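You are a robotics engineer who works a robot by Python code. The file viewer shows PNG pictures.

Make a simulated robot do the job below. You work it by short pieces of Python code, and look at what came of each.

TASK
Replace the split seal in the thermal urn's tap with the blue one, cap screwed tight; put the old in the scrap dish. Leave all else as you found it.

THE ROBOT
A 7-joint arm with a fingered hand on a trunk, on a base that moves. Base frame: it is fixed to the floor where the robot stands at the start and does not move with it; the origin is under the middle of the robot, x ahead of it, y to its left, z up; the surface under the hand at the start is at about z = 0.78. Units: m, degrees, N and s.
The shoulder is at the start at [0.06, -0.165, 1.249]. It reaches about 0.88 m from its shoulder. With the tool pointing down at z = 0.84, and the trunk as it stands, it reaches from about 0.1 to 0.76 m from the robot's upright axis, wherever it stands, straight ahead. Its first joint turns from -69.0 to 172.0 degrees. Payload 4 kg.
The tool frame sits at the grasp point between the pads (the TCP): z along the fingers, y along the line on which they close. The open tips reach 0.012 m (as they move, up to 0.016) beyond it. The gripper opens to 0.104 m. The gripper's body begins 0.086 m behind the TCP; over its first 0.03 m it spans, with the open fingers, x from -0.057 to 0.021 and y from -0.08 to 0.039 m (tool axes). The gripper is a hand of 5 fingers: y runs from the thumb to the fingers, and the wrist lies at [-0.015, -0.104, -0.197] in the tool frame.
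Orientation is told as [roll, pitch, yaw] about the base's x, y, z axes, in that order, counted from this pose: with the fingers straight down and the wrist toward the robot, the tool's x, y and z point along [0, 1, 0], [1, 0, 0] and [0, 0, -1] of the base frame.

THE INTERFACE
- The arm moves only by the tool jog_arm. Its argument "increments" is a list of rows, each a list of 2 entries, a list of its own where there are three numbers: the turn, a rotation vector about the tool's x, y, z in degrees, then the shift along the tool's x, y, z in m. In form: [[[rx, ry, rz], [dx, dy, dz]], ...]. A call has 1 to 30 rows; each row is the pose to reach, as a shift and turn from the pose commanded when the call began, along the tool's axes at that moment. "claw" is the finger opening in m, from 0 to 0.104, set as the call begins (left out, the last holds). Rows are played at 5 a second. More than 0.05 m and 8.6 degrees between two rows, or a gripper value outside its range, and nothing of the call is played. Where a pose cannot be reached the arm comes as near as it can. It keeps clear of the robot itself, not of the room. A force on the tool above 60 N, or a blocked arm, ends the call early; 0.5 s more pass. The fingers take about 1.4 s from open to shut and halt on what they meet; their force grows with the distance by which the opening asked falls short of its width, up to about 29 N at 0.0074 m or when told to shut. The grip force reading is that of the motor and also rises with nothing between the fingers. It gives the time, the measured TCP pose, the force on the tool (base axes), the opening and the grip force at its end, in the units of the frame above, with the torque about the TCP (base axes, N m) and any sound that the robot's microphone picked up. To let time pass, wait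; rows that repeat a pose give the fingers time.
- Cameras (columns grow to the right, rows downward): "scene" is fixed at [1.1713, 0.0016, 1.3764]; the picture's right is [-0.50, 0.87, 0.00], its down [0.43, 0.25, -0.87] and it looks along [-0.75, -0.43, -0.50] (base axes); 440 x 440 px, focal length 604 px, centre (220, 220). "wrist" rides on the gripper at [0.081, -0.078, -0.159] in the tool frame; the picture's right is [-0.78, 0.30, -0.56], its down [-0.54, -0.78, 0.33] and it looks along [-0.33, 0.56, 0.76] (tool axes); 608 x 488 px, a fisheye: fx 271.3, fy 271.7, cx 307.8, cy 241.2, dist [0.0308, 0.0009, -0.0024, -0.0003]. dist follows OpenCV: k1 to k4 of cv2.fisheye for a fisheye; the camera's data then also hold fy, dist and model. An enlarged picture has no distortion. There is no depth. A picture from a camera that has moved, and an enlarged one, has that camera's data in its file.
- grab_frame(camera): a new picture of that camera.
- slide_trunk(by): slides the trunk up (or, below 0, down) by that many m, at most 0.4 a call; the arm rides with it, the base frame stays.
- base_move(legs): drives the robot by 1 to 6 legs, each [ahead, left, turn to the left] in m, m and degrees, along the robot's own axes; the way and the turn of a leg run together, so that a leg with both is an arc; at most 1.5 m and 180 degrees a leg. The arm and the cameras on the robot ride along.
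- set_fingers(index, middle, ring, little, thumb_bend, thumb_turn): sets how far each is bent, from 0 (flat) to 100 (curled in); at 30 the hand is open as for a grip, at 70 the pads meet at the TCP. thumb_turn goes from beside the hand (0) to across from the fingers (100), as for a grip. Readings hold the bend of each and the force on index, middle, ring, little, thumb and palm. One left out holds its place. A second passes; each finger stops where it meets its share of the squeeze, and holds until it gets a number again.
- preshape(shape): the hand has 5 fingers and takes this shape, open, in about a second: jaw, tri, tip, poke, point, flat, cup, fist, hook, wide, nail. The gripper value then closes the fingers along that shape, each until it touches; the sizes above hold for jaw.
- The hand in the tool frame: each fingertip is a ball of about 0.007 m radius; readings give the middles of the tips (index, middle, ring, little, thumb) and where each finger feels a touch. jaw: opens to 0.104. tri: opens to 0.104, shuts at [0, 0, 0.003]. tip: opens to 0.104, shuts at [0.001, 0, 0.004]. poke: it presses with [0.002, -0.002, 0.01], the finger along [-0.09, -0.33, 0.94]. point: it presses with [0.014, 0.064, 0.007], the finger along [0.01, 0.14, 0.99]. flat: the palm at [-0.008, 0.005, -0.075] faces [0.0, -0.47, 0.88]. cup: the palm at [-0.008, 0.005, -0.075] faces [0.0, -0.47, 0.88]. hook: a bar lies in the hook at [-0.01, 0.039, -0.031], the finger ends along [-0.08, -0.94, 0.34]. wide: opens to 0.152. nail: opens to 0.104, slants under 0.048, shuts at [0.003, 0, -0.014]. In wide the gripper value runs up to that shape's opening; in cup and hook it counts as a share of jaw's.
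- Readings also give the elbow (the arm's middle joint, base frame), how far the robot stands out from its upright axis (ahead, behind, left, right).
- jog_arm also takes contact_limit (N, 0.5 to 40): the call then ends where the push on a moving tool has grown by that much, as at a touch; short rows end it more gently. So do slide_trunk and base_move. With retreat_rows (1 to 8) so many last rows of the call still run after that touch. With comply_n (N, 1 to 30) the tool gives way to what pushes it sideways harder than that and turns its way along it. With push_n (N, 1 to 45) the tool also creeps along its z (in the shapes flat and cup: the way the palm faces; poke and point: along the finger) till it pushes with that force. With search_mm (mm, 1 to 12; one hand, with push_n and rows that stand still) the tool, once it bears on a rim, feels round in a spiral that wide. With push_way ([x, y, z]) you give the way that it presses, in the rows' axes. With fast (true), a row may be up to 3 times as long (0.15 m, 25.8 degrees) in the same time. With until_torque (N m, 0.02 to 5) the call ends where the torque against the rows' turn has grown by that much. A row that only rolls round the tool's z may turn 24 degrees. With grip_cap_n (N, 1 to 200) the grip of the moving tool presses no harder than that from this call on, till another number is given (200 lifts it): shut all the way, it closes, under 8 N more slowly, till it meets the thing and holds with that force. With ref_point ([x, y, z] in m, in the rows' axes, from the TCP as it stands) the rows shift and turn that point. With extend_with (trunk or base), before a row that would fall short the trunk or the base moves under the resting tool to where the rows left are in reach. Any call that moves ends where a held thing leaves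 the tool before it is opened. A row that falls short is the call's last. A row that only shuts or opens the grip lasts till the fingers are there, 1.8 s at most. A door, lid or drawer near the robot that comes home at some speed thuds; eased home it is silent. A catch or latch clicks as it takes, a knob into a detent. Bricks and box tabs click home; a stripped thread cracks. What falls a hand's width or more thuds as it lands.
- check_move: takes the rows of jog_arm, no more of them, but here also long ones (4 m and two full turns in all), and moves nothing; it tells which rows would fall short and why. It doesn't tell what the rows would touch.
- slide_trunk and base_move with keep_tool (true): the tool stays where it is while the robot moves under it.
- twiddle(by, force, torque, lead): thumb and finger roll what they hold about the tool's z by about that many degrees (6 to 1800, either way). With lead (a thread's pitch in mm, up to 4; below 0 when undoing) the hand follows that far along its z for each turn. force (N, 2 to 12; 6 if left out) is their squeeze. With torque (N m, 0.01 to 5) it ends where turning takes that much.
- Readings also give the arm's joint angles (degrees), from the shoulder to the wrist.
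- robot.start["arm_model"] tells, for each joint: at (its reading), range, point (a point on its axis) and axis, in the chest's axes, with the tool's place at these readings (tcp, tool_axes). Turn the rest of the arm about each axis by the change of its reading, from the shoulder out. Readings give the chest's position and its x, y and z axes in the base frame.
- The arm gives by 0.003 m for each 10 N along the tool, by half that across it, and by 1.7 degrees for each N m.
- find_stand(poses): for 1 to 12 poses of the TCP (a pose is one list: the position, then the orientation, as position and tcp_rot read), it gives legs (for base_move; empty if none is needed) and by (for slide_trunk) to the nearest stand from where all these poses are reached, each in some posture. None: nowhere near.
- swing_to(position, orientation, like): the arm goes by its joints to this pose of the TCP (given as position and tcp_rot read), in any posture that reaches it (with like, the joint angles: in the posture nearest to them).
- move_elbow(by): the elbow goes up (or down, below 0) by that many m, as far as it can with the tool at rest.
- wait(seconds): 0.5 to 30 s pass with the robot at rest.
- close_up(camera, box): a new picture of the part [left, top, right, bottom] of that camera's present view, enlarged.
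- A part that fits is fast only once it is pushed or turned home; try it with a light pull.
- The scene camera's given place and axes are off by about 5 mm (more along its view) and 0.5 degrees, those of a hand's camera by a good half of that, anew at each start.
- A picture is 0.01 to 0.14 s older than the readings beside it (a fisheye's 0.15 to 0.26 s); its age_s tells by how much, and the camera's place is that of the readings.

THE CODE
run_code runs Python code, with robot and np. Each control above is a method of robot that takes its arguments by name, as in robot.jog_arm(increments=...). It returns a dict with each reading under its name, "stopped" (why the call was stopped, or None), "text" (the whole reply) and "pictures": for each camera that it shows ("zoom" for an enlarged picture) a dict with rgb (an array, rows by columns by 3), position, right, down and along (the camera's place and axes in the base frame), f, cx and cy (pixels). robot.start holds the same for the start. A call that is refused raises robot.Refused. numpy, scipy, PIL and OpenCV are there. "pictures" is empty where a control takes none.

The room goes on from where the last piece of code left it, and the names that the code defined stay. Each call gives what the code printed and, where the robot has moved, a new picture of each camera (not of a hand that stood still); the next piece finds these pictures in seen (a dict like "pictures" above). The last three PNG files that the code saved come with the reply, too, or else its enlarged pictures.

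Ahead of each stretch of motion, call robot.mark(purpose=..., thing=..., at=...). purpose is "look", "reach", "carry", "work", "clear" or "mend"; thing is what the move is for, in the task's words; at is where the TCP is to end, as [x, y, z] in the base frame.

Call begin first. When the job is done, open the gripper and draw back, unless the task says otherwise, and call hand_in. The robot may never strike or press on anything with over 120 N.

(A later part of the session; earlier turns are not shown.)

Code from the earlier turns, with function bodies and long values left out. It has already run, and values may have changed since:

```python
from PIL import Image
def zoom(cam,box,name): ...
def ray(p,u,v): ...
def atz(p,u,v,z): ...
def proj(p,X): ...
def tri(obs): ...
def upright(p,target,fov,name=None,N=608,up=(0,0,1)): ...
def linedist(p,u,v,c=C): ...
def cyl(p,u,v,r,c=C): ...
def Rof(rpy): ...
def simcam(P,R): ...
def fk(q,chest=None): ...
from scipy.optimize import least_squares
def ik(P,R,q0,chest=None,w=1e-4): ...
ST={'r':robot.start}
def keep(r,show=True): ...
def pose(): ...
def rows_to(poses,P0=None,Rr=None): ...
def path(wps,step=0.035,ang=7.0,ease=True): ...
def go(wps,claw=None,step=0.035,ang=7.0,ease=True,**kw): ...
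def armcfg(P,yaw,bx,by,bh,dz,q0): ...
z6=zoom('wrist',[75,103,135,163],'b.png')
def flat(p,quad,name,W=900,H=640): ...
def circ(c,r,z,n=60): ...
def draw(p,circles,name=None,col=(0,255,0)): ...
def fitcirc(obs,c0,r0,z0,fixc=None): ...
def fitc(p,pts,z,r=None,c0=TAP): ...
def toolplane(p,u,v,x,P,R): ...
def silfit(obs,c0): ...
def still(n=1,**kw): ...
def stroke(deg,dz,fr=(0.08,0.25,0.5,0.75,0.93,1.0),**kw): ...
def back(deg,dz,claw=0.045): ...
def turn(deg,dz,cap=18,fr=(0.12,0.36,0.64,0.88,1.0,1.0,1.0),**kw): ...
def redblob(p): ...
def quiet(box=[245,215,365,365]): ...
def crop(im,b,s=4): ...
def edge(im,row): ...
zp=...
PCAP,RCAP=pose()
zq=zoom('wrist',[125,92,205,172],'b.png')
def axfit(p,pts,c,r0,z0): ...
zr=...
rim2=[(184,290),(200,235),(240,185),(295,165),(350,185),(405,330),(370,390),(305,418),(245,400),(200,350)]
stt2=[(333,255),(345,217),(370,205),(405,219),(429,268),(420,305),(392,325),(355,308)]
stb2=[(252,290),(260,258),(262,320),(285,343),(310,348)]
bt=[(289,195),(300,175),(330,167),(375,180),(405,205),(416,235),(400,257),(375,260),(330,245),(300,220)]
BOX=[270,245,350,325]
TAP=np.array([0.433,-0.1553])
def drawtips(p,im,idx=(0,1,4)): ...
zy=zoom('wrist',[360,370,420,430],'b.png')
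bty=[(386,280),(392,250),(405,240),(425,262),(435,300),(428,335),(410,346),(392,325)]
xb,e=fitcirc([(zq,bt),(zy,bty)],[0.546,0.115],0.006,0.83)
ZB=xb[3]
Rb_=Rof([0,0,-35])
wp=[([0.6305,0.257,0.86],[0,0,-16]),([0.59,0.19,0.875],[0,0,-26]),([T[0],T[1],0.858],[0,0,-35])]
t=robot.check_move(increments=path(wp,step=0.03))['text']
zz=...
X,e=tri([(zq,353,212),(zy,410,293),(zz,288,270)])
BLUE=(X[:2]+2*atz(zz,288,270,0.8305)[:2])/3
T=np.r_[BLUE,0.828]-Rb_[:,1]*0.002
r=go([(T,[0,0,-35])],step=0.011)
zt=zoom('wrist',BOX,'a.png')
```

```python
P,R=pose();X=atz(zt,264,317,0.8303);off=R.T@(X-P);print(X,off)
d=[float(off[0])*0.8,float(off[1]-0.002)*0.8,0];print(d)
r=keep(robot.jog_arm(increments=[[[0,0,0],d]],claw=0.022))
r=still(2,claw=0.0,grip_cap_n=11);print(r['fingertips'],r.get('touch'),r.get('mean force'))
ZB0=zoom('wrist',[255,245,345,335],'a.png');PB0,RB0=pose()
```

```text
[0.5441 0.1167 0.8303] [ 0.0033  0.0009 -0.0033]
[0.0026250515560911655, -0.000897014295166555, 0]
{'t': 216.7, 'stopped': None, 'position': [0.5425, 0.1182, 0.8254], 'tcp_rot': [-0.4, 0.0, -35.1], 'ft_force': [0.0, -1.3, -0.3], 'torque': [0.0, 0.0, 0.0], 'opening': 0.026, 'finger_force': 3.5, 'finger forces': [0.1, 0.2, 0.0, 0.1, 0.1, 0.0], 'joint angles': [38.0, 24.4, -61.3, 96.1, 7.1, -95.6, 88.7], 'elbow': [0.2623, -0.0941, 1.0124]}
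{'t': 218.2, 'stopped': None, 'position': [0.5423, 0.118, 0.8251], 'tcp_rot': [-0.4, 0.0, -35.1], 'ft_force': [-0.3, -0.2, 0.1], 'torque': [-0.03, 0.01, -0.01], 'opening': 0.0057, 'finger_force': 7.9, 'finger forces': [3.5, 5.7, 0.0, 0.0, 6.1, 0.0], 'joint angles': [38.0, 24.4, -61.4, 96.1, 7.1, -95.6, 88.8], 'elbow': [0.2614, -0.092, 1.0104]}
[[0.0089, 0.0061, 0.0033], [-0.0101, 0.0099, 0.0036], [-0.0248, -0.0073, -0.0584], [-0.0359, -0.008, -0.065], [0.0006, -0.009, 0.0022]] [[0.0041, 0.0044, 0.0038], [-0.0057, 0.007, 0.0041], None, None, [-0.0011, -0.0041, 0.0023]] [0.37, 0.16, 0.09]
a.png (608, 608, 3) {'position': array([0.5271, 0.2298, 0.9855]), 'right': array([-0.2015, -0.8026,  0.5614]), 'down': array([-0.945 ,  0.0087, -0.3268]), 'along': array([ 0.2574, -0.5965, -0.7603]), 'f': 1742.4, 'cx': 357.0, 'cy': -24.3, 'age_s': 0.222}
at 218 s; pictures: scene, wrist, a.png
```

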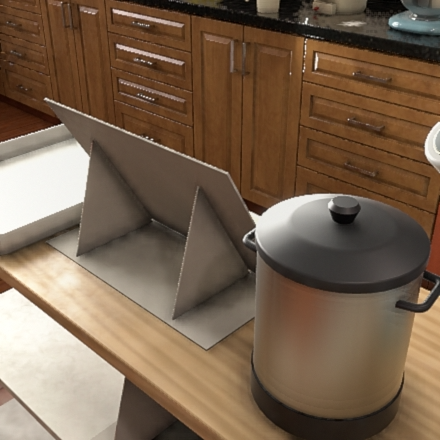

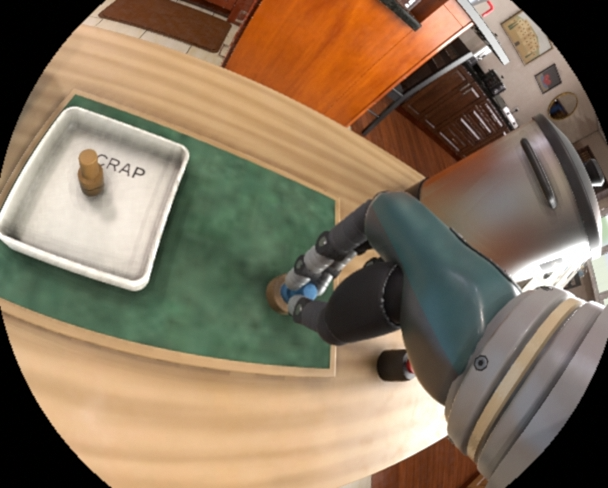

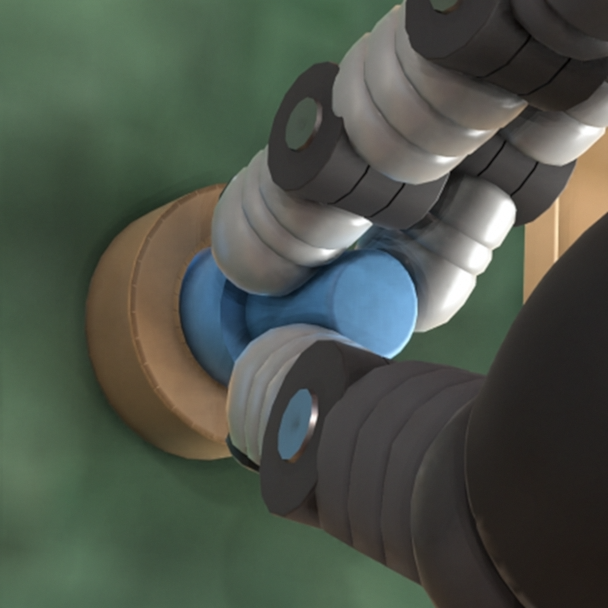

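```python
robot.mark(purpose='carry',thing='blue seal',at=[0.433,-0.154,0.889])
r=keep(robot.jog_arm(increments=[[[0,0,0],[0,0,-d]] for d in (0.004,0.009,0.014,0.019,0.025)],contact_limit=4));print(r['fingertips'],r.get('touch'))
ZB1=zoom('wrist',[255,245,345,335],'b.png')
if not r['stopped']:
    P,R=pose();Ri=Rof([0,0,-70]);T=np.r_[TAP,0.925]-Ri@np.array([-0.0015,0.002,0])
    wp=[([P[0]-0.012,P[1]-0.015,0.885],[0,0,-37]),([0.455,-0.03,0.935],[0,0,-54]),([0.433,-0.125,0.936],[0,0,-68]),(T,[0,0,-70])]
    t=robot.check_move(increments=path(wp,step=0.03))['text'];print(t)
    if 'every row' in t:
        r=go(wp,step=0.03);print(r['fingertips'],r.get('touch'))
        ZB2=zoom('wrist',[240,250,330,340],'a.png')
```

```text
{'t': 219.7, 'stopped': None, 'position': [0.5427, 0.119, 0.8499], 'tcp_rot': [-0.4, 0.0, -35.1], 'ft_force': [-0.2, -0.3, -0.6], 'torque': [0.02, 0.0, -0.06], 'opening': 0.0037, 'finger_force': 10.7, 'finger forces': [5.6, 8.4, 0.1, 0.0, 9.4, 0.0], 'joint angles': [39.3, 24.7, -59.9, 98.9, 8.3, -98.9, 87.4], 'elbow': [0.2673, -0.0955, 1.0156]}
[[0.0089, 0.0046, 0.0039], [-0.0094, 0.0101, 0.0039], [-0.0249, -0.0035, -0.0643], [-0.0372, -0.0059, -0.0701], [0.0013, -0.0086, 0.002]] [[0.0039, 0.0044, 0.0045], [-0.0059, 0.0072, 0.0037], None, None, [-0.0007, -0.0042, 0.0016]]
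b.png (608, 608, 3) {'position': array([0.5266, 0.2279, 1.0099]), 'right': array([-0.2016, -0.804 ,  0.5595]), 'down': array([-0.9445,  0.0084, -0.3284]), 'along': array([ 0.2594, -0.5946, -0.761 ]), 'f': 1742.4, 'cx': 357.0, 'cy': -24.3, 'age_s': 0.203}
every row is in reach
fingertips at the last pose, as now bent (base frame): [[0.445, -0.156, 0.922], [0.429, -0.167, 0.922], [0.409, -0.159, 0.991], [0.397, -0.161, 0.996], [0.432, -0.145, 0.924]]
{'t': 222.8, 'stopped': None, 'position': [0.4356, -0.1529, 0.9264], 'tcp_rot': [0.2, 0.4, -69.7], 'ft_force': [0.0, -0.9, -0.1], 'torque': [0.06, -0.01, 0.0], 'opening': 0.0044, 'finger_force': 10.8, 'finger forces': [7.1, 10.3, 0.1, 0.1, 9.4, 0.0], 'joint angles': [23.0, 62.6, -35.6, 121.0, 28.2, -107.5, 106.2], 'elbow': [0.1417, -0.2636, 1.1072]}
[[0.0074, 0.0052, 0.003], [-0.0094, 0.0101, 0.0039], [-0.0249, -0.0035, -0.0643], [-0.0372, -0.0059, -0.0701], [0.0006, -0.0087, 0.0022]] [[0.0042, 0.0034, 0.0041], [-0.0058, 0.0079, 0.0039], None, None, [-0.0009, -0.0039, 0.0028]]
a.png (608, 608, 3) {'position': array([ 0.4851, -0.0538,  1.0873]), 'right': array([-0.6247, -0.5503,  0.554 ]), 'down': array([-0.7713,  0.5453, -0.3282]), 'along': array([-0.1215, -0.6323, -0.7651]), 'f': 1715.1, 'cx': 458.4, 'cy': -55.7, 'age_s': 0.211}
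at 223 s; pictures: scene, wrist, b.png, a.png
```

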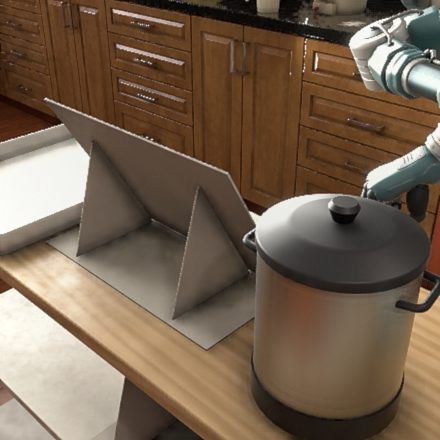

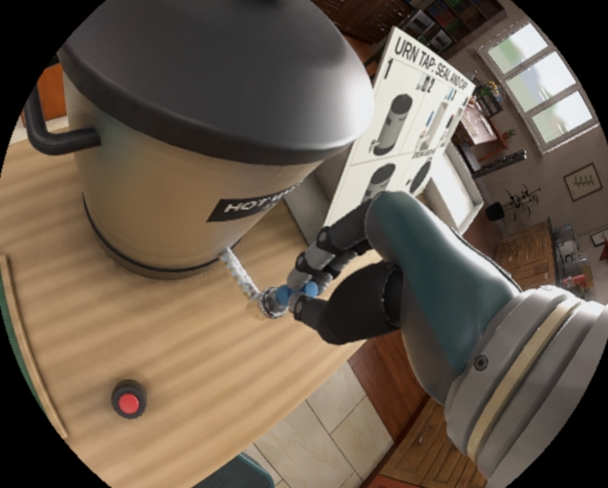

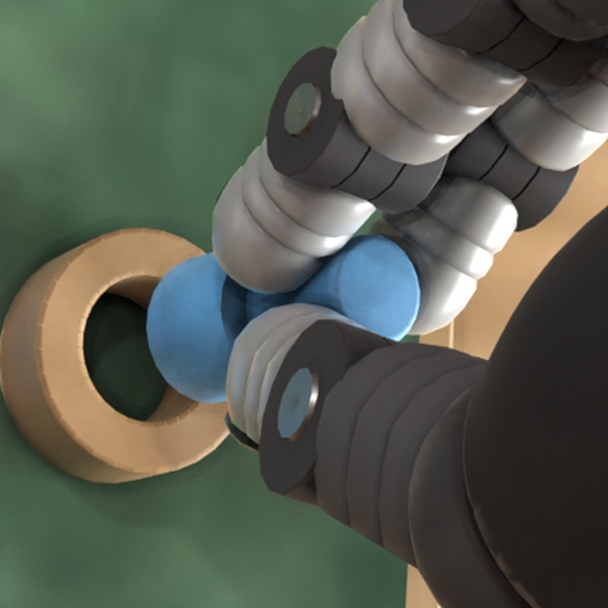

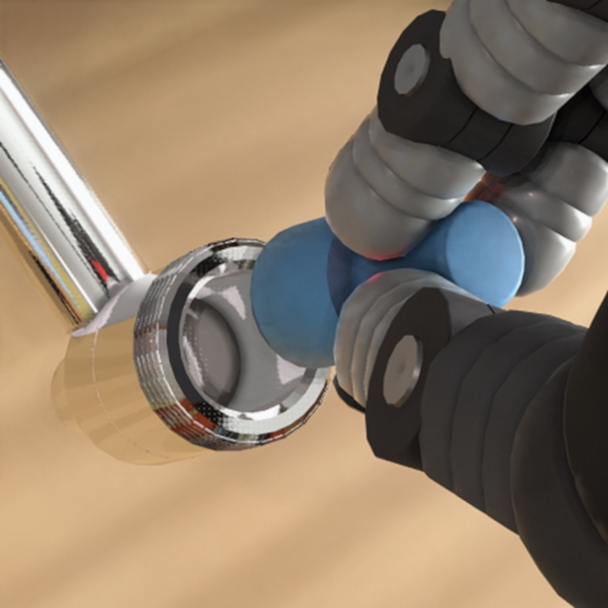

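```python
ZB3=zoom('wrist',[250,270,325,330],'b.png')
P,R=pose()
def toolfit(p,pts,zt,r=None,P=None,R=None):
    if P is None:P,R=pose()
    X=[]
    for u,v in pts:
        o,d=ray(p,u,v);o=R.T@(o-P);d=R.T@d;X.append((o+d*(zt-o[2])/d[2])[:2])
    X=np.array(X)
    if r is None:s=least_squares(lambda x:np.linalg.norm(X-x[:2],axis=1)-x[2],[0,0,0.008],x_scale=0.001)
    else:s=least_squares(lambda x:np.linalg.norm(X-x[:2],axis=1)-r,[0,0],x_scale=0.001)
    return (s.x*1000).round(1),round(float(np.abs(s.fun).max()*1000),2)
tp=[(446,245),(455,213),(478,201),(505,215),(524,260),(518,292),(503,305)]
bo=[(250,290),(258,258),(280,232),(256,320),(280,352),(315,367)]
rm=[(166,345),(178,295),(205,258),(240,244),(265,246),(180,390),(210,425),(250,443),(300,420),(325,385)]
print('top',toolfit(ZB2,tp,-0.005))
for z in (0.029,0.031,0.033):print('bottom',z,toolfit(ZB2,bo,z),toolfit(ZB2,bo,z,0.009))
print('shoulder',toolfit(ZB2,[(327,270),(331,245),(333,300)],0.013,0.009))
print('rim',P[2]-0.878,toolfit(ZB2,rm,P[2]-0.878),fitc(ZB2,rm,0.878,None,TAP))
# seal in holder (upright) for reference
print('ref top',toolfit(ZB0,[(333,290),(345,260),(368,249),(400,266),(417,310),(410,343),(395,357)],-0.005,None,PB0,RB0))
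print('after lift top',toolfit(ZB1,[(337,280),(348,247),(372,235),(402,252),(420,295),(413,328),(398,341)],-0.005,None,np.array([0.5427,0.119,0.8499]),RB0))
print('after lift bottom',toolfit(ZB1,[(146,325),(155,288),(180,263),(153,358),(180,392),(215,403)],0.033,0.009,np.array([0.5427,0.119,0.8499]),RB0))
```

```text
b.png (608, 608, 3) {'position': array([ 0.4851, -0.0538,  1.0873]), 'right': array([-0.6247, -0.5503,  0.554 ]), 'down': array([-0.7713,  0.5453, -0.3282]), 'along': array([-0.1215, -0.6323, -0.7651]), 'f': 2104.8, 'cx': 469.7, 'cy': -168.9, 'age_s': 0.211}
top (array([-3.7,  3.5,  5.7]), 0.36)
bottom 0.029 (array([-0.7,  3.7,  8.9]), 0.1) (array([-0.8,  3.7]), 0.1)
bottom 0.031 (array([-1.6,  4.5,  9. ]), 0.1) (array([-1.6,  4.5]), 0.1)
bottom 0.033 (array([-2.5,  5.4,  9.1]), 0.1) (array([-2.4,  5.3]), 0.12)
shoulder (array([-2.5,  3.9]), 0.05)
rim 0.0484 (array([-3.2,  1.9, 12.8]), 0.64) (array([ 0.4333, -0.1554,  0.0127]), np.float64(0.0007))
ref top (array([-2.9,  1.3,  5.8]), 0.25)
after lift top (array([-4.7,  3.8,  5.7]), 0.3)
after lift bottom (array([-3.9,  6. ]), 0.15)
at 223 s; pictures: b.png
```

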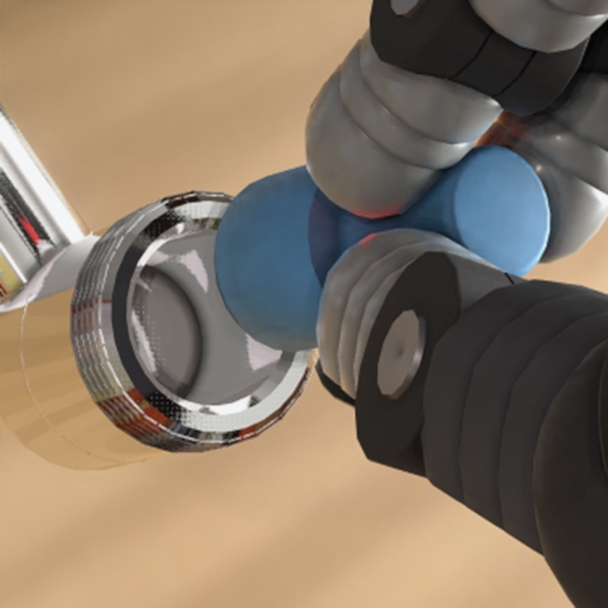

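```python
SB=[-0.0016,0.0045,0.031]
rows=[[[1.2*f,-2.8*f,0],[-0.0016*f,-0.0026*f,0.0125*g]] for f,g in ((0.45,0.3),(0.85,0.7),(1,1))]
r=keep(robot.jog_arm(increments=rows,ref_point=SB));print(r['fingertips'])
ZB4=zoom('wrist',[255,265,325,335],'a.png')
```

```text
{'t': 223.8, 'stopped': None, 'position': [0.4343, -0.1524, 0.9129], 'tcp_rot': [-2.6, 1.3, -69.9], 'ft_force': [-0.7, 0.0, -0.4], 'torque': [0.03, 0.03, 0.0], 'opening': 0.0044, 'finger_force': 11.2, 'finger forces': [8.2, 12.3, 0.0, 0.0, 9.8, 0.1], 'joint angles': [23.5, 61.0, -36.8, 119.0, 28.3, -108.5, 104.7], 'elbow': [0.1459, -0.2598, 1.1019]}
[[0.0074, 0.0052, 0.003], [-0.0094, 0.0101, 0.0039], [-0.0249, -0.0035, -0.0643], [-0.0372, -0.0059, -0.0701], [0.0006, -0.0087, 0.0022]]
a.png (608, 608, 3) {'position': array([ 0.4906, -0.0521,  1.072 ]), 'right': array([-0.5976, -0.5486,  0.5846]), 'down': array([-0.7854,  0.5474, -0.2891]), 'along': array([-0.1614, -0.6319, -0.758 ]), 'f': 2210.9, 'cx': 456.6, 'cy': -194.3, 'age_s': 0.216}
at 224 s; pictures: scene, wrist, a.png
```

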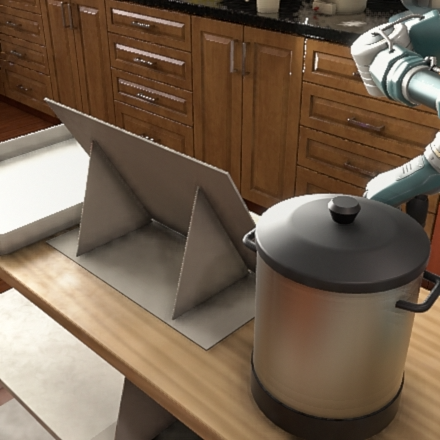

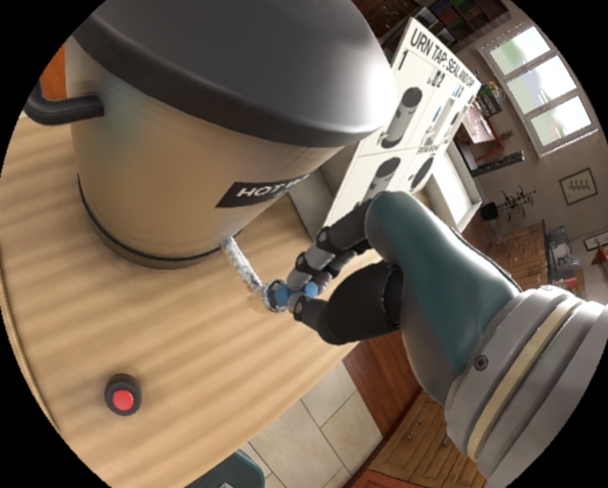

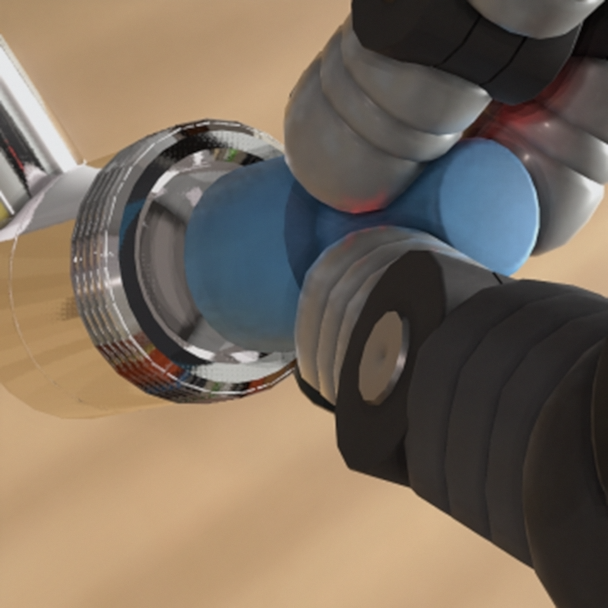

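```python
P,R=pose()
bo=[(184,255),(193,212),(222,178),(195,300),(225,338),(270,354)]
rm=[(112,255),(125,195),(160,148),(210,123),(255,133),(125,325),(170,378),(225,396),(275,380)]
tp=[(440,205),(450,160),(480,138),(515,155),(539,210),(530,258),(508,277)]
for zt_ in (0.031,0.033):
    s,_=toolfit(ZB4,bo,zt_,0.009);Xb=P+R@np.r_[s/1000,zt_];print('bottom',s,_,Xb)
s,_=toolfit(ZB4,tp,-0.005);print('top',s,_,P+R@np.r_[s[:2]/1000,-0.005])
for z in (0.877,0.878,0.879):print('rim',z,fitc(ZB4,rm,z,None,TAP))
print('bore',fitc(ZB4,[(140,255),(150,205),(180,175),(155,305),(185,343)],0.8765,None,TAP))
```

```text
bottom [-2.5  2.5] 0.13 [ 0.4313 -0.1554  0.882 ]
bottom [-3.2  3.3] 0.2 [ 0.4308 -0.1564  0.88  ]
top [-5.1  1.9  5.7] 0.48 [ 0.4304 -0.156   0.9181]
rim 0.877 (array([ 0.4327, -0.1551,  0.0133]), np.float64(0.0004))
rim 0.878 (array([ 0.433 , -0.1546,  0.0132]), np.float64(0.0004))
rim 0.879 (array([ 0.4333, -0.1541,  0.0132]), np.float64(0.0004))
bore (array([ 0.4329, -0.1551,  0.0096]), np.float64(0.0002))
at 224 s; pictures: none, as the robot has not moved
```

```python
robot.mark(purpose='work',thing='blue seal',at=[0.436,-0.1516,0.889])
P,R=pose()
ds=[[0.0016,0.0007,-0.0005],[0.0017,0.0008,-0.003]]+[[0.0017,0.0008,-z] for z in (0.006,0.009,0.012,0.015,0.018,0.021,0.0235,0.026)]
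r=keep(robot.jog_arm(increments=rows_to([(P+np.array(d),R) for d in ds]),contact_limit=3.5));print(r['text'])
ZB5=zoom('wrist',[260,255,340,335],'a.png')
```

```text
{'t': 225.4, 'stopped': "stopped in row 6: the force on the tool changed by as much as was asked; the commanded pose now lies on the row's line, as far along as the tool got", 'position': [0.4343, -0.1514, 0.9058], 'tcp_rot': [-2.6, 1.3, -69.9], 'ft_force': [0.5, 0.0, 1.0], 'torque': [0.0, 0.04, -0.02], 'opening': 0.0027, 'finger_force': 10.9, 'finger forces': [6.9, 12.6, 0.0, 0.1, 9.1, 0.1], 'joint angles': [23.1, 60.3, -37.3, 117.9, 27.2, -107.7, 104.7], 'elbow': [0.1448, -0.2571, 1.0964]}
t: 225.4
position: [0.4343, -0.1514, 0.9058]
tcp_rot: [-2.6, 1.3, -69.9]
ft_force: [0.5, 0.0, 1.0]
torque: [0.0, 0.04, -0.02]
opening: 0.0027
finger_force: 10.9
shape: tri
bend: [70.0, 68.0, 100.0, 100.0, 68.0, 100.0]
finger forces: [6.9, 12.6, 0.0, 0.1, 9.1, 0.1]
fingertips: [[0.0081, 0.0055, 0.0045], [-0.0094, 0.0101, 0.0039], [-0.0249, -0.0035, -0.0643], [-0.0372, -0.0059, -0.0701], [0.0001, -0.0083, 0.0033]]
touch: [[0.0039, 0.0042, 0.0036], [-0.0059, 0.0068, 0.0061], -, -, [-0.0009, -0.0041, 0.003]]
joint angles: [23.1, 60.3, -37.3, 117.9, 27.2, -107.7, 104.7]
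elbow: [0.1448, -0.2571, 1.0964]
joints allow a turn about the tool's z of: [60.0, -270.0]
trunk travel left (down, up): [-0.75, 0.16]
robot x, y, heading: [-0.0004, 0.1991, -0.4]
stands out: [0.475, 0.24, 0.24, 0.538]
chest position: [0.0029, 0.1923, 1.2552]
chest axes: [[1.0, -0.0018, -0.0015], [0.0018, 1.0, 0.0036], [0.0014, -0.0036, 1.0]]
stopped in row 6: the force on the tool changed by as much as was asked; the commanded pose now lies on the row's line, as far along as the tool got
a.png (608, 608, 3) {'position': array([ 0.4906, -0.0519,  1.0644]), 'right': array([-0.5993, -0.5477,  0.5839]), 'down': array([-0.7845,  0.5472, -0.2919]), 'along': array([-0.1597, -0.633 , -0.7575]), 'f': 1954.7, 'cx': 363.4, 'cy': -99.6, 'age_s': 0.221}
at 225 s; pictures: scene, wrist, a.png
```

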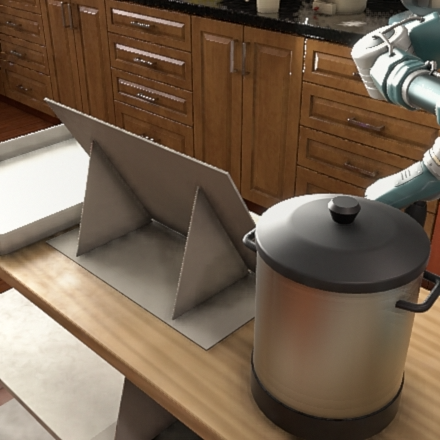

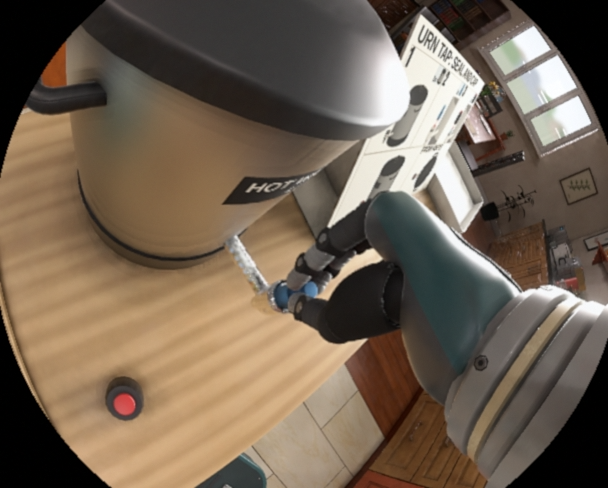

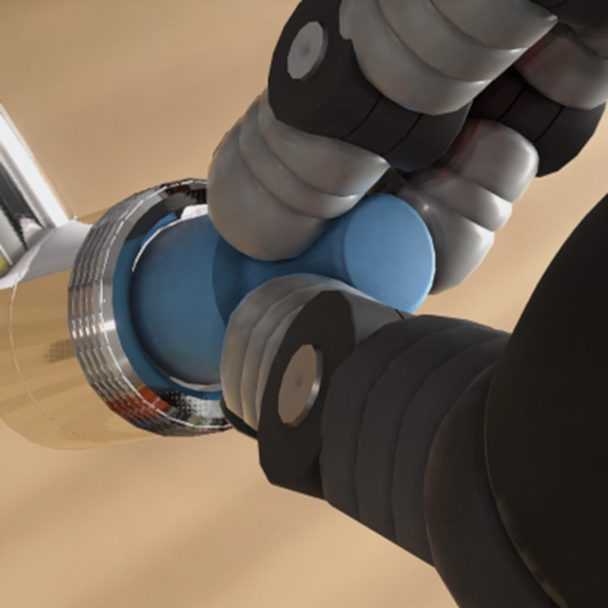

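```python
P,R=pose()
tp=[(344,245),(355,208),(380,193),(412,208),(435,258),(428,297),(412,314)]
s,_=toolfit(ZB5,tp,-0.005);print('top',s,_,P+R@np.r_[s[:2]/1000,-0.005])
s,_=toolfit(ZB5,[(213,270),(216,240),(218,305)],0.013,0.009);print('shoulder',s,_,P+R@np.r_[s[:2]/1000,0.013])
rm=[(100,300),(110,250),(140,205),(180,181),(110,355),(150,408),(195,428)]
print('rim',fitc(ZB5,rm,0.878,0.0132,TAP))
print('bore/seal line',fitc(ZB5,[(131,290),(138,255),(165,226),(140,335),(170,372),(205,384)],0.8765,None,TAP))
ZB6=zoom('wrist',[262,268,322,328],'a.png')
```

```text
top [-4.4  2.7  5.8] 0.36 [ 0.4314 -0.1555  0.9109]
shoulder [-3.3  3.4] 0.11 [ 0.4317 -0.1557  0.8929]
rim (array([ 0.4318, -0.1545]), np.float64(0.0005))
bore/seal line (array([ 0.4318, -0.1555,  0.0092]), np.float64(0.0001))
a.png (608, 608, 3) {'position': array([ 0.4906, -0.0519,  1.0644]), 'right': array([-0.5993, -0.5477,  0.5839]), 'down': array([-0.7845,  0.5472, -0.2919]), 'along': array([-0.1597, -0.633 , -0.7575]), 'f': 2268.1, 'cx': 441.7, 'cy': -185.7, 'age_s': 0.221}
at 225 s; pictures: a.png
```

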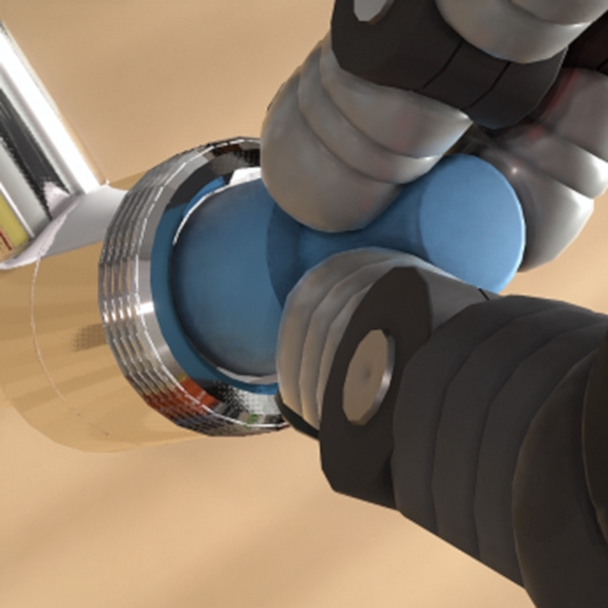

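```python
P,R=pose()
ds=[[0.0003,0.0003,-z] for z in (0.002,0.004,0.006,0.008,0.01,0.012,0.014,0.016,0.018,0.018,0.018)]
r=keep(robot.jog_arm(increments=rows_to([(P+np.array(d),R) for d in ds]),contact_limit=9,grip_cap_n=14));print(r['text'])
ZB7=zoom('wrist',[260,255,340,335],'a.png')
```

```text
{'t': 227.8, 'stopped': None, 'position': [0.4346, -0.1523, 0.8894], 'tcp_rot': [-2.7, 1.3, -69.9], 'ft_force': [-4.5, -1.8, 4.6], 'torque': [-0.07, 0.06, -0.03], 'opening': 0.0039, 'finger_force': 14.2, 'finger forces': [6.0, 17.3, 0.1, 0.0, 12.0, 0.0], 'joint angles': [22.1, 59.3, -38.2, 116.1, 25.5, -105.9, 104.9], 'elbow': [0.1416, -0.2515, 1.0894]}
t: 227.8
position: [0.4346, -0.1523, 0.8894]
tcp_rot: [-2.7, 1.3, -69.9]
ft_force: [-4.5, -1.8, 4.6]
mean force: [-4.33, -1.79, 4.68]
torque: [-0.07, 0.06, -0.03]
opening: 0.0039
finger_force: 14.2
shape: tri
bend: [71.0, 67.0, 100.0, 100.0, 68.0, 100.0]
finger forces: [6.0, 17.3, 0.1, 0.0, 12.0, 0.0]
fingertips: [[0.0071, 0.0016, 0.003], [-0.0074, 0.0109, 0.0039], [-0.0249, -0.0035, -0.0643], [-0.0372, -0.0059, -0.0701], [0.0005, -0.0087, 0.0025]]
touch: [[0.005, 0.0028, 0.0025], [-0.0054, 0.0082, 0.0055], -, -, [-0.0008, -0.0032, 0.0022]]
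joint angles: [22.1, 59.3, -38.2, 116.1, 25.5, -105.9, 104.9]
elbow: [0.1416, -0.2515, 1.0894]
joints allow a turn about the tool's z of: [60.0, -90.0]
trunk travel left (down, up): [-0.75, 0.16]
robot x, y, heading: [-0.0004, 0.1991, -0.4]
stands out: [0.475, 0.24, 0.24, 0.535]
chest position: [0.0003, 0.1925, 1.2558]
chest axes: [[1.0, -0.0018, -0.0003], [0.0018, 1.0, 0.0033], [0.0003, -0.0033, 1.0]]
a.png (608, 608, 3) {'position': array([ 0.4924, -0.0514,  1.0463]), 'right': array([-0.5963, -0.5472,  0.5874]), 'down': array([-0.7863,  0.5457, -0.2899]), 'along': array([-0.1618, -0.6348, -0.7556]), 'f': 1954.7, 'cx': 363.4, 'cy': -99.6, 'age_s': 0.217}
at 228 s; pictures: scene, wrist, a.png
```

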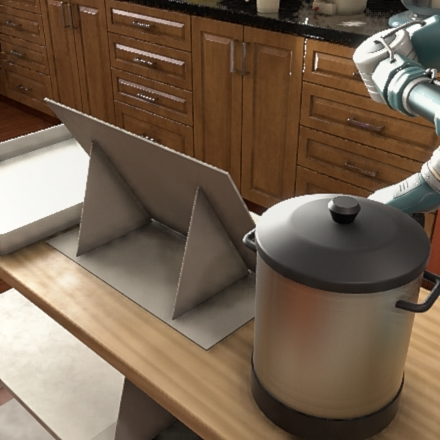

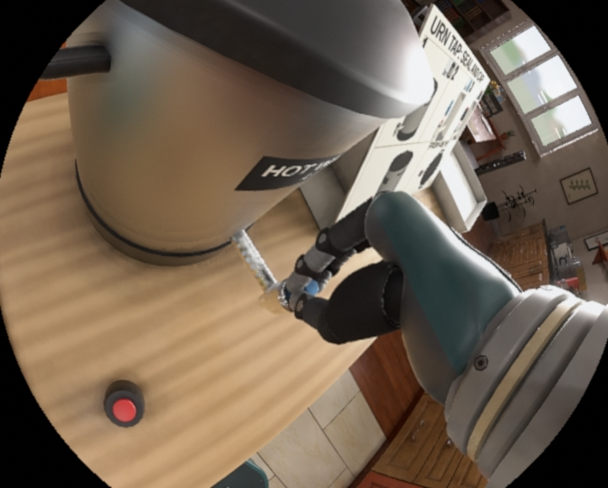

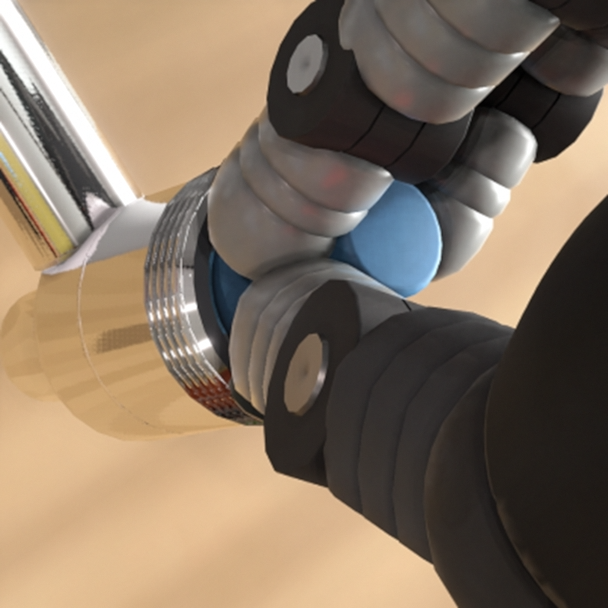

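```python
r=keep(robot.jog_arm(increments=[[[0,0,0],[0,0,0]],[[0,0,0],[0,0,-0.002]]],claw=0.032))
ZB8=zoom('wrist',[265,255,335,325],'a.png')
draw(ZB8,[(TAP,0.0058,0.894),(TAP,0.009,0.8764),(TAP,0.0132,0.878)],'b.png');
```

```text
{'t': 230.6, 'stopped': None, 'position': [0.435, -0.1506, 0.8895], 'tcp_rot': [-2.8, 1.3, -69.9], 'ft_force': [0.0, 0.7, -1.2], 'torque': [0.02, -0.06, -0.01], 'opening': 0.0311, 'finger_force': 0.0, 'finger forces': [0.0, 0.0, 0.0, 0.0, 0.1, 0.1], 'joint angles': [22.0, 59.3, -38.1, 116.4, 25.5, -106.1, 105.1], 'elbow': [0.1416, -0.2515, 1.0894]}
a.png (608, 608, 3) {'position': array([ 0.4922, -0.0498,  1.0466]), 'right': array([-0.598 , -0.5463,  0.5866]), 'down': array([-0.7848,  0.5478, -0.2898]), 'along': array([-0.163 , -0.6337, -0.7563]), 'f': 2256.5, 'cx': 371.6, 'cy': -114.9, 'age_s': 0.204}
at 231 s; pictures: scene, wrist, a.png, b.png
```

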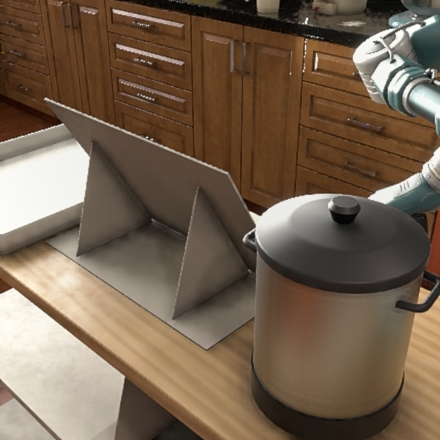

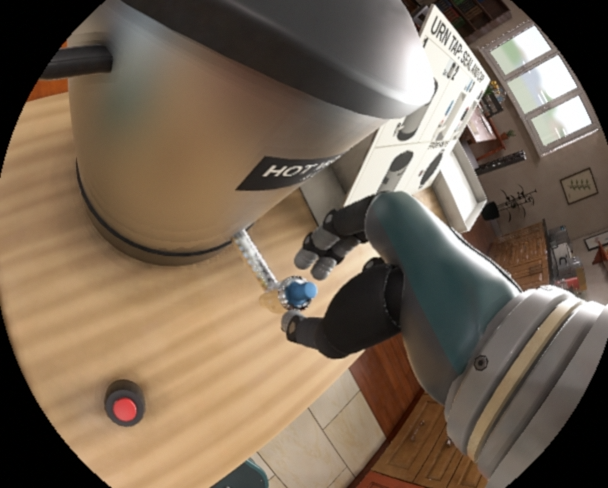

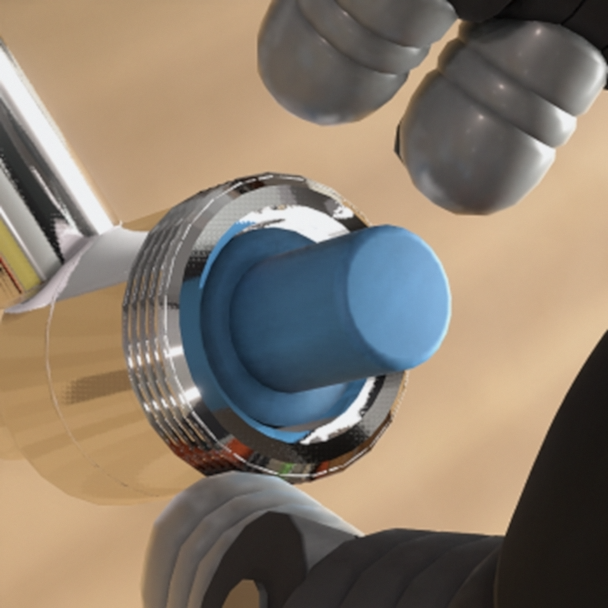

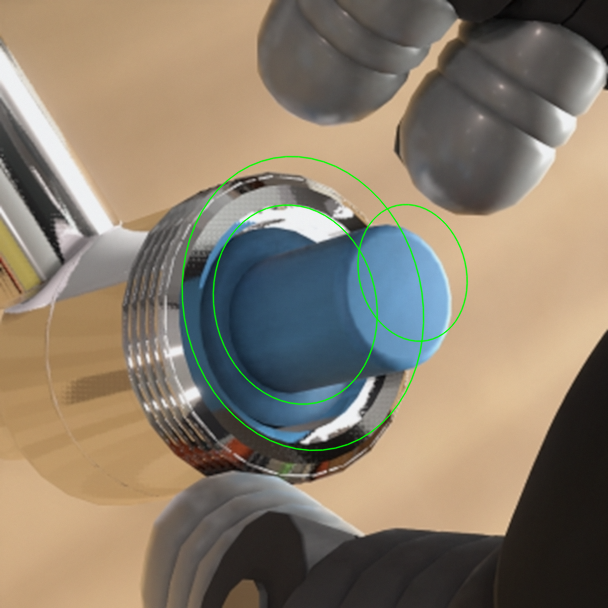

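```python
rmB=[(167,320),(178,255),(215,200),(270,177),(320,187),(185,395),(230,450),(295,474),(360,450),(398,400)]
tpB=[(348,285),(358,243),(387,225),(425,243),(451,305),(440,350),(408,372),(365,345)]
sbB=[(232,315),(238,285),(240,355),(265,383),(290,392)]
for nm,p,rm_,tp_,sb_ in (('old',zr,rim2,stt2,stb2),('blue',ZB8,rmB,tpB,sbB)):
    x,e=fitc(p,rm_,0.878,None,TAP)
    def zfit(pts,r):
        s=least_squares(lambda z:[np.linalg.norm(atz(p,u,v,z[0])[:2]-x[:2])-r for u,v in pts],[0.885],x_scale=0.001);return s.x.round(4),np.abs(s.fun).max().round(4)
    print(nm,x,e,'top',zfit(tp_,0.0058),'stem base',axfit(p,sb_,x[:2],0.006,0.877),fitc(p,sb_,0.876,0.006,TAP))
Image.fromarray(np.hstack([zr['rgb'],ZB8['rgb']])).save('a.png')
```

```text
old [ 0.4331 -0.1552  0.0131] 0.0004 top (array([0.8955]), np.float64(0.0005)) stem base (array([0.0061, 0.879 ]), np.float64(0.0001)) (array([ 0.4323, -0.1563]), np.float64(0.0001))
blue [ 0.4327 -0.1527  0.0131] 0.0001 top (array([0.8941]), np.float64(0.0006)) stem base (array([0.006 , 0.8774]), np.float64(0.0001)) (array([ 0.4323, -0.1534]), np.float64(0.0001))
at 231 s; pictures: a.png
```

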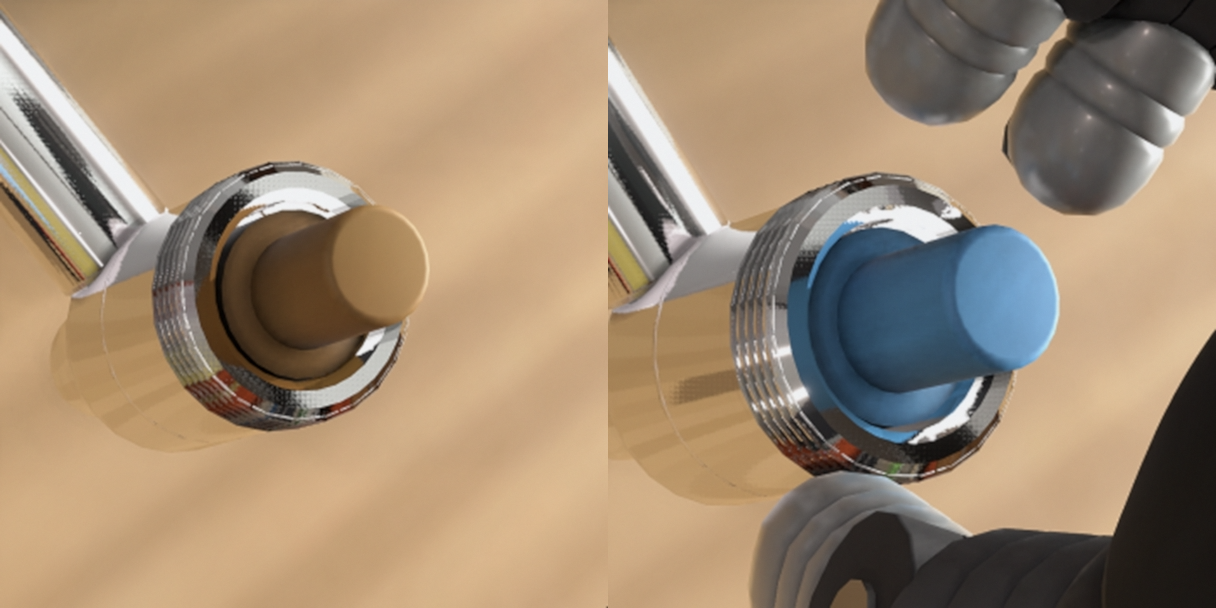

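```python
P,R=pose()
ST_=np.r_[fitc(ZB8,tpB,0.8941,None,TAP)[0][:2],0.8941];print(ST_,ST['r']['fingertips'])
Rp=Rof([0,0,-66]);tipT=np.array(ST['r']['fingertips'][0])
Tp=ST_+[0,0,0.0058]-Rp@tipT;print(Tp)
robot.mark(purpose='work',thing='blue seal',at=Tp.tolist())
r=go([(P+[0,0,0.014],R),(Tp+[0,0,0.007],Rp)],step=0.009)
ZB9=zoom('wrist',[260,215,350,305],'a.png')
Image.fromarray(drawtips(ZB9,draw(ZB9,[(ST_,0.0058,0.8941)]))).save('a.png')
P,R=pose();print('index tip',P+R@np.array(r['fingertips'][0]))
```

```text
[ 0.4325 -0.1526  0.8941] [[0.007, 0.0232, 0.0043], [-0.0077, 0.0232, 0.0029], [-0.025, -0.0074, -0.055], [-0.0364, -0.0085, -0.0612], [-0.0003, -0.024, 0.0037]]
[ 0.4167 -0.1342  0.9042]
{'t': 232.4, 'stopped': None, 'position': [0.4165, -0.1344, 0.9117], 'tcp_rot': [0.2, 0.1, -66.4], 'ft_force': [0.8, 0.7, 0.2], 'torque': [-0.01, -0.03, -0.01], 'opening': 0.0311, 'finger_force': 0.1, 'finger forces': [0.0, 0.1, 0.1, 0.1, 0.1, 0.1], 'joint angles': [19.1, 62.6, -36.7, 125.2, 25.0, -106.5, 107.5], 'elbow': [0.1306, -0.2652, 1.1001]}
a.png (608, 608, 3) {'position': array([ 0.459 , -0.0299,  1.072 ]), 'right': array([-0.5936, -0.5834,  0.5544]), 'down': array([-0.8009,  0.4961, -0.3355]), 'along': array([-0.0793, -0.6431, -0.7616]), 'f': 1785.0, 'cx': 323.2, 'cy': 175.5, 'age_s': 0.193}
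index tip [ 0.4322 -0.1528  0.9074]
at 232 s; pictures: scene, wrist, a.png
```

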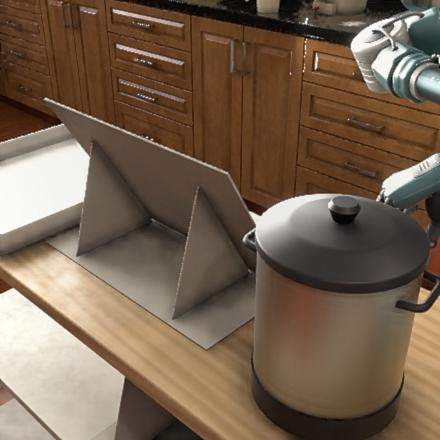

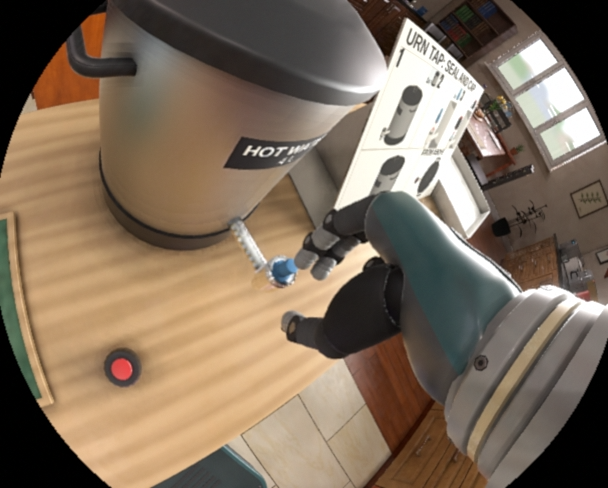

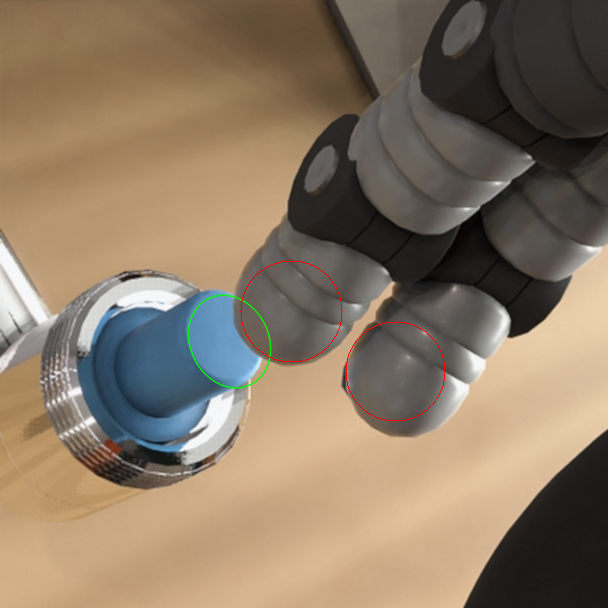

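```python
r=keep(robot.jog_arm(increments=[[[0,0,0],[0.0005,0,d]] for d in (0.004,0.007,0.009,0.0105,0.012,0.0135,0.015)],contact_limit=9));print(r['text'])
ZB10=zoom('wrist',[260,215,350,305],'a.png')
```

```text
{'t': 234.4, 'stopped': "stopped in row 7: the force on the tool changed by as much as was asked; the commanded pose now lies on the row's line, as far along as the tool got", 'position': [0.4184, -0.1352, 0.9021], 'tcp_rot': [0.3, -0.2, -66.3], 'ft_force': [0.7, -0.2, 2.0], 'torque': [-0.07, -0.03, -0.01], 'opening': 0.0311, 'finger_force': 0.1, 'finger forces': [2.2, 0.0, 0.0, 0.0, 0.0, 0.0], 'joint angles': [18.5, 61.9, -37.3, 124.1, 23.7, -105.5, 107.6], 'elbow': [0.1296, -0.2641, 1.0965]}
t: 234.4
position: [0.4184, -0.1352, 0.9021]
tcp_rot: [0.3, -0.2, -66.3]
ft_force: [0.7, -0.2, 2.0]
torque: [-0.07, -0.03, -0.01]
opening: 0.0311
finger_force: 0.1
shape: tri
bend: [57.0, 58.0, 95.0, 96.0, 58.0, 100.0]
finger forces: [2.2, 0.0, 0.0, 0.0, 0.0, 0.0]
fingertips: [[0.0089, 0.0239, 0.0039], [-0.0077, 0.0232, 0.0029], [-0.025, -0.0074, -0.055], [-0.0364, -0.0085, -0.0612], [-0.0003, -0.024, 0.0037]]
touch: [[0.0082, 0.0252, 0.0124], -, -, -, -]
joint angles: [18.5, 61.9, -37.3, 124.1, 23.7, -105.5, 107.6]
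elbow: [0.1296, -0.2641, 1.0965]
joints allow a turn about the tool's z of: [60.0, -80.0]
trunk travel left (down, up): [-0.75, 0.16]
robot x, y, heading: [-0.0003, 0.1991, -0.4]
stands out: [0.457, 0.24, 0.24, 0.542]
chest position: [0.0012, 0.1933, 1.2561]
chest axes: [[1.0, -0.0017, -0.0012], [0.0017, 1.0, 0.0032], [0.0012, -0.0032, 1.0]]
stopped in row 7: the force on the tool changed by as much as was asked; the commanded pose now lies on the row's line, as far along as the tool got
a.png (608, 608, 3) {'position': array([ 0.4597, -0.0299,  1.063 ]), 'right': array([-0.5941, -0.5825,  0.5548]), 'down': array([-0.8007,  0.4947, -0.3381]), 'along': array([-0.0775, -0.645 , -0.7603]), 'f': 1785.0, 'cx': 323.2, 'cy': 175.5, 'age_s': 0.197}
at 235 s; pictures: scene, wrist, a.png
```

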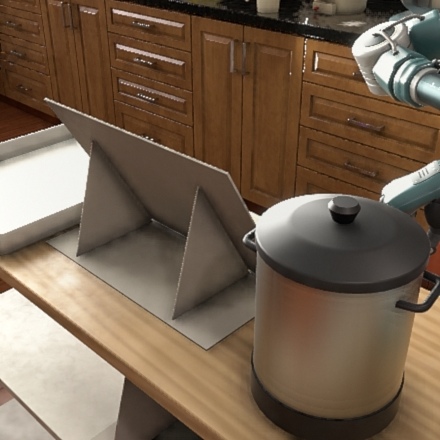

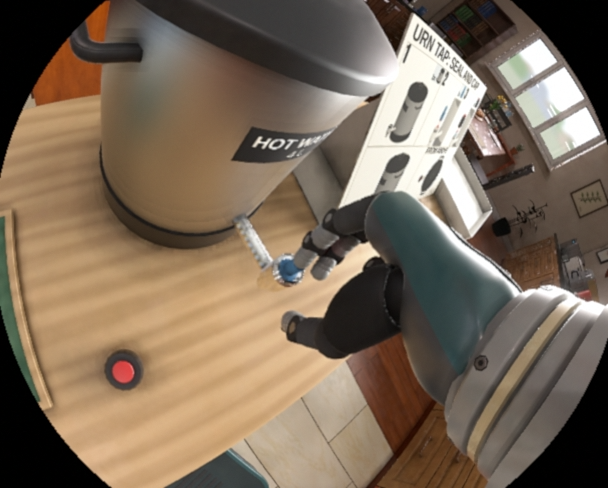

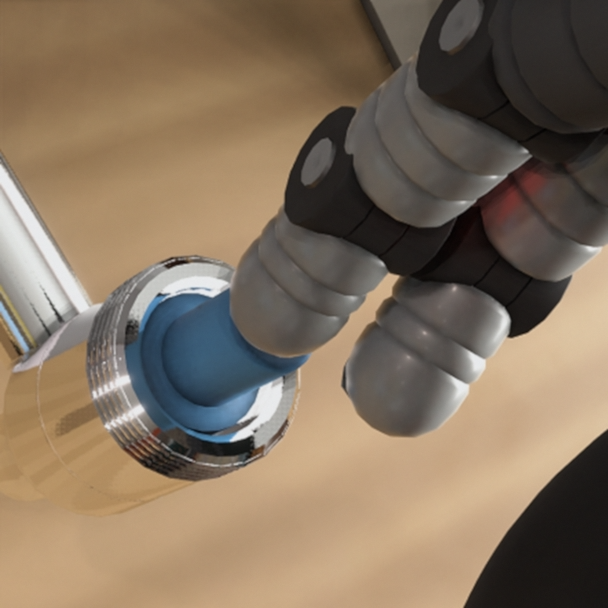

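```python
W=seen['wrist'];zc_=robot.close_up(camera='wrist',box=[93,340,153,400])['pictures']['zoom'];u,_=redblob(zc_);Xc=atz(zc_,u[0],u[1],0.8165)
s,_=toolfit(zp,[(295,265),(310,215),(350,196),(395,215),(427,285),(415,335),(375,362),(325,340)],-0.0137,None,PCAP,RCAP);print('from release',s,PCAP+RCAP@np.r_[s[:2]/1000,0],'from here',Xc)
CAPP=(PCAP+RCAP@np.r_[s[:2]/1000,0])[:2]
robot.mark(purpose='reach',thing="tap's cap",at=[CAPP[0],CAPP[1],0.80])
P,R=pose()
wp=[(P+[0,0.004,0.014],R),([0.435,-0.055,0.895],[0,0,-42]),([CAPP[0],CAPP[1]-0.002,0.84],[0,0,-20]),([CAPP[0],CAPP[1],0.80],[0,0,-17])]
t=robot.check_move(increments=path(wp,step=0.025))['text'];print(t)
if 'every row' in t:
    rows=path(wp,step=0.025)
    r=keep(robot.jog_arm(increments=rows,claw=0.05))
    ZC0=zoom('wrist',[245,215,365,365],'a.png');print(redblob(ZC0))
    draw(ZC0,[(CAPP,0.0151,0.8136),(CAPP,0.0175,0.78)],'a.png')
```

```text
from release [-3.5  2.7 14.8] [ 0.4516 -0.0029  0.7999] from here [ 0.4508 -0.0012  0.8165]
every row is in reach
fingertips at the last pose, as now bent (base frame): [[0.476, 0.0, 0.796], [0.47, -0.016, 0.796], [0.436, -0.024, 0.855], [0.432, -0.035, 0.862], [0.427, 0.005, 0.797]]
{'t': 237.2, 'stopped': None, 'position': [0.4488, -0.0002, 0.8004], 'tcp_rot': [0.2, 0.2, -16.9], 'ft_force': [-0.4, -0.1, -0.7], 'torque': [0.0, -0.01, 0.01], 'opening': 0.0493, 'finger_force': 0.0, 'finger forces': [0.0, 0.0, 0.0, 0.0, 0.0, 0.0], 'joint angles': [19.5, 52.4, -54.9, 116.2, 8.8, -72.5, 78.3], 'elbow': [0.1479, -0.2287, 1.0524]}
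a.png (608, 608, 3) {'position': array([0.398 , 0.0973, 0.9605]), 'right': array([ 0.0589, -0.8319,  0.5518]), 'down': array([-0.9002, -0.2832, -0.3308]), 'along': array([ 0.4315, -0.4773, -0.7655]), 'f': 1023.8, 'cx': 315.7, 'cy': 100.6, 'age_s': 0.217}
(array([356.8, 269.3]), np.int32(7433))
at 237 s; pictures: scene, wrist, a.png
```

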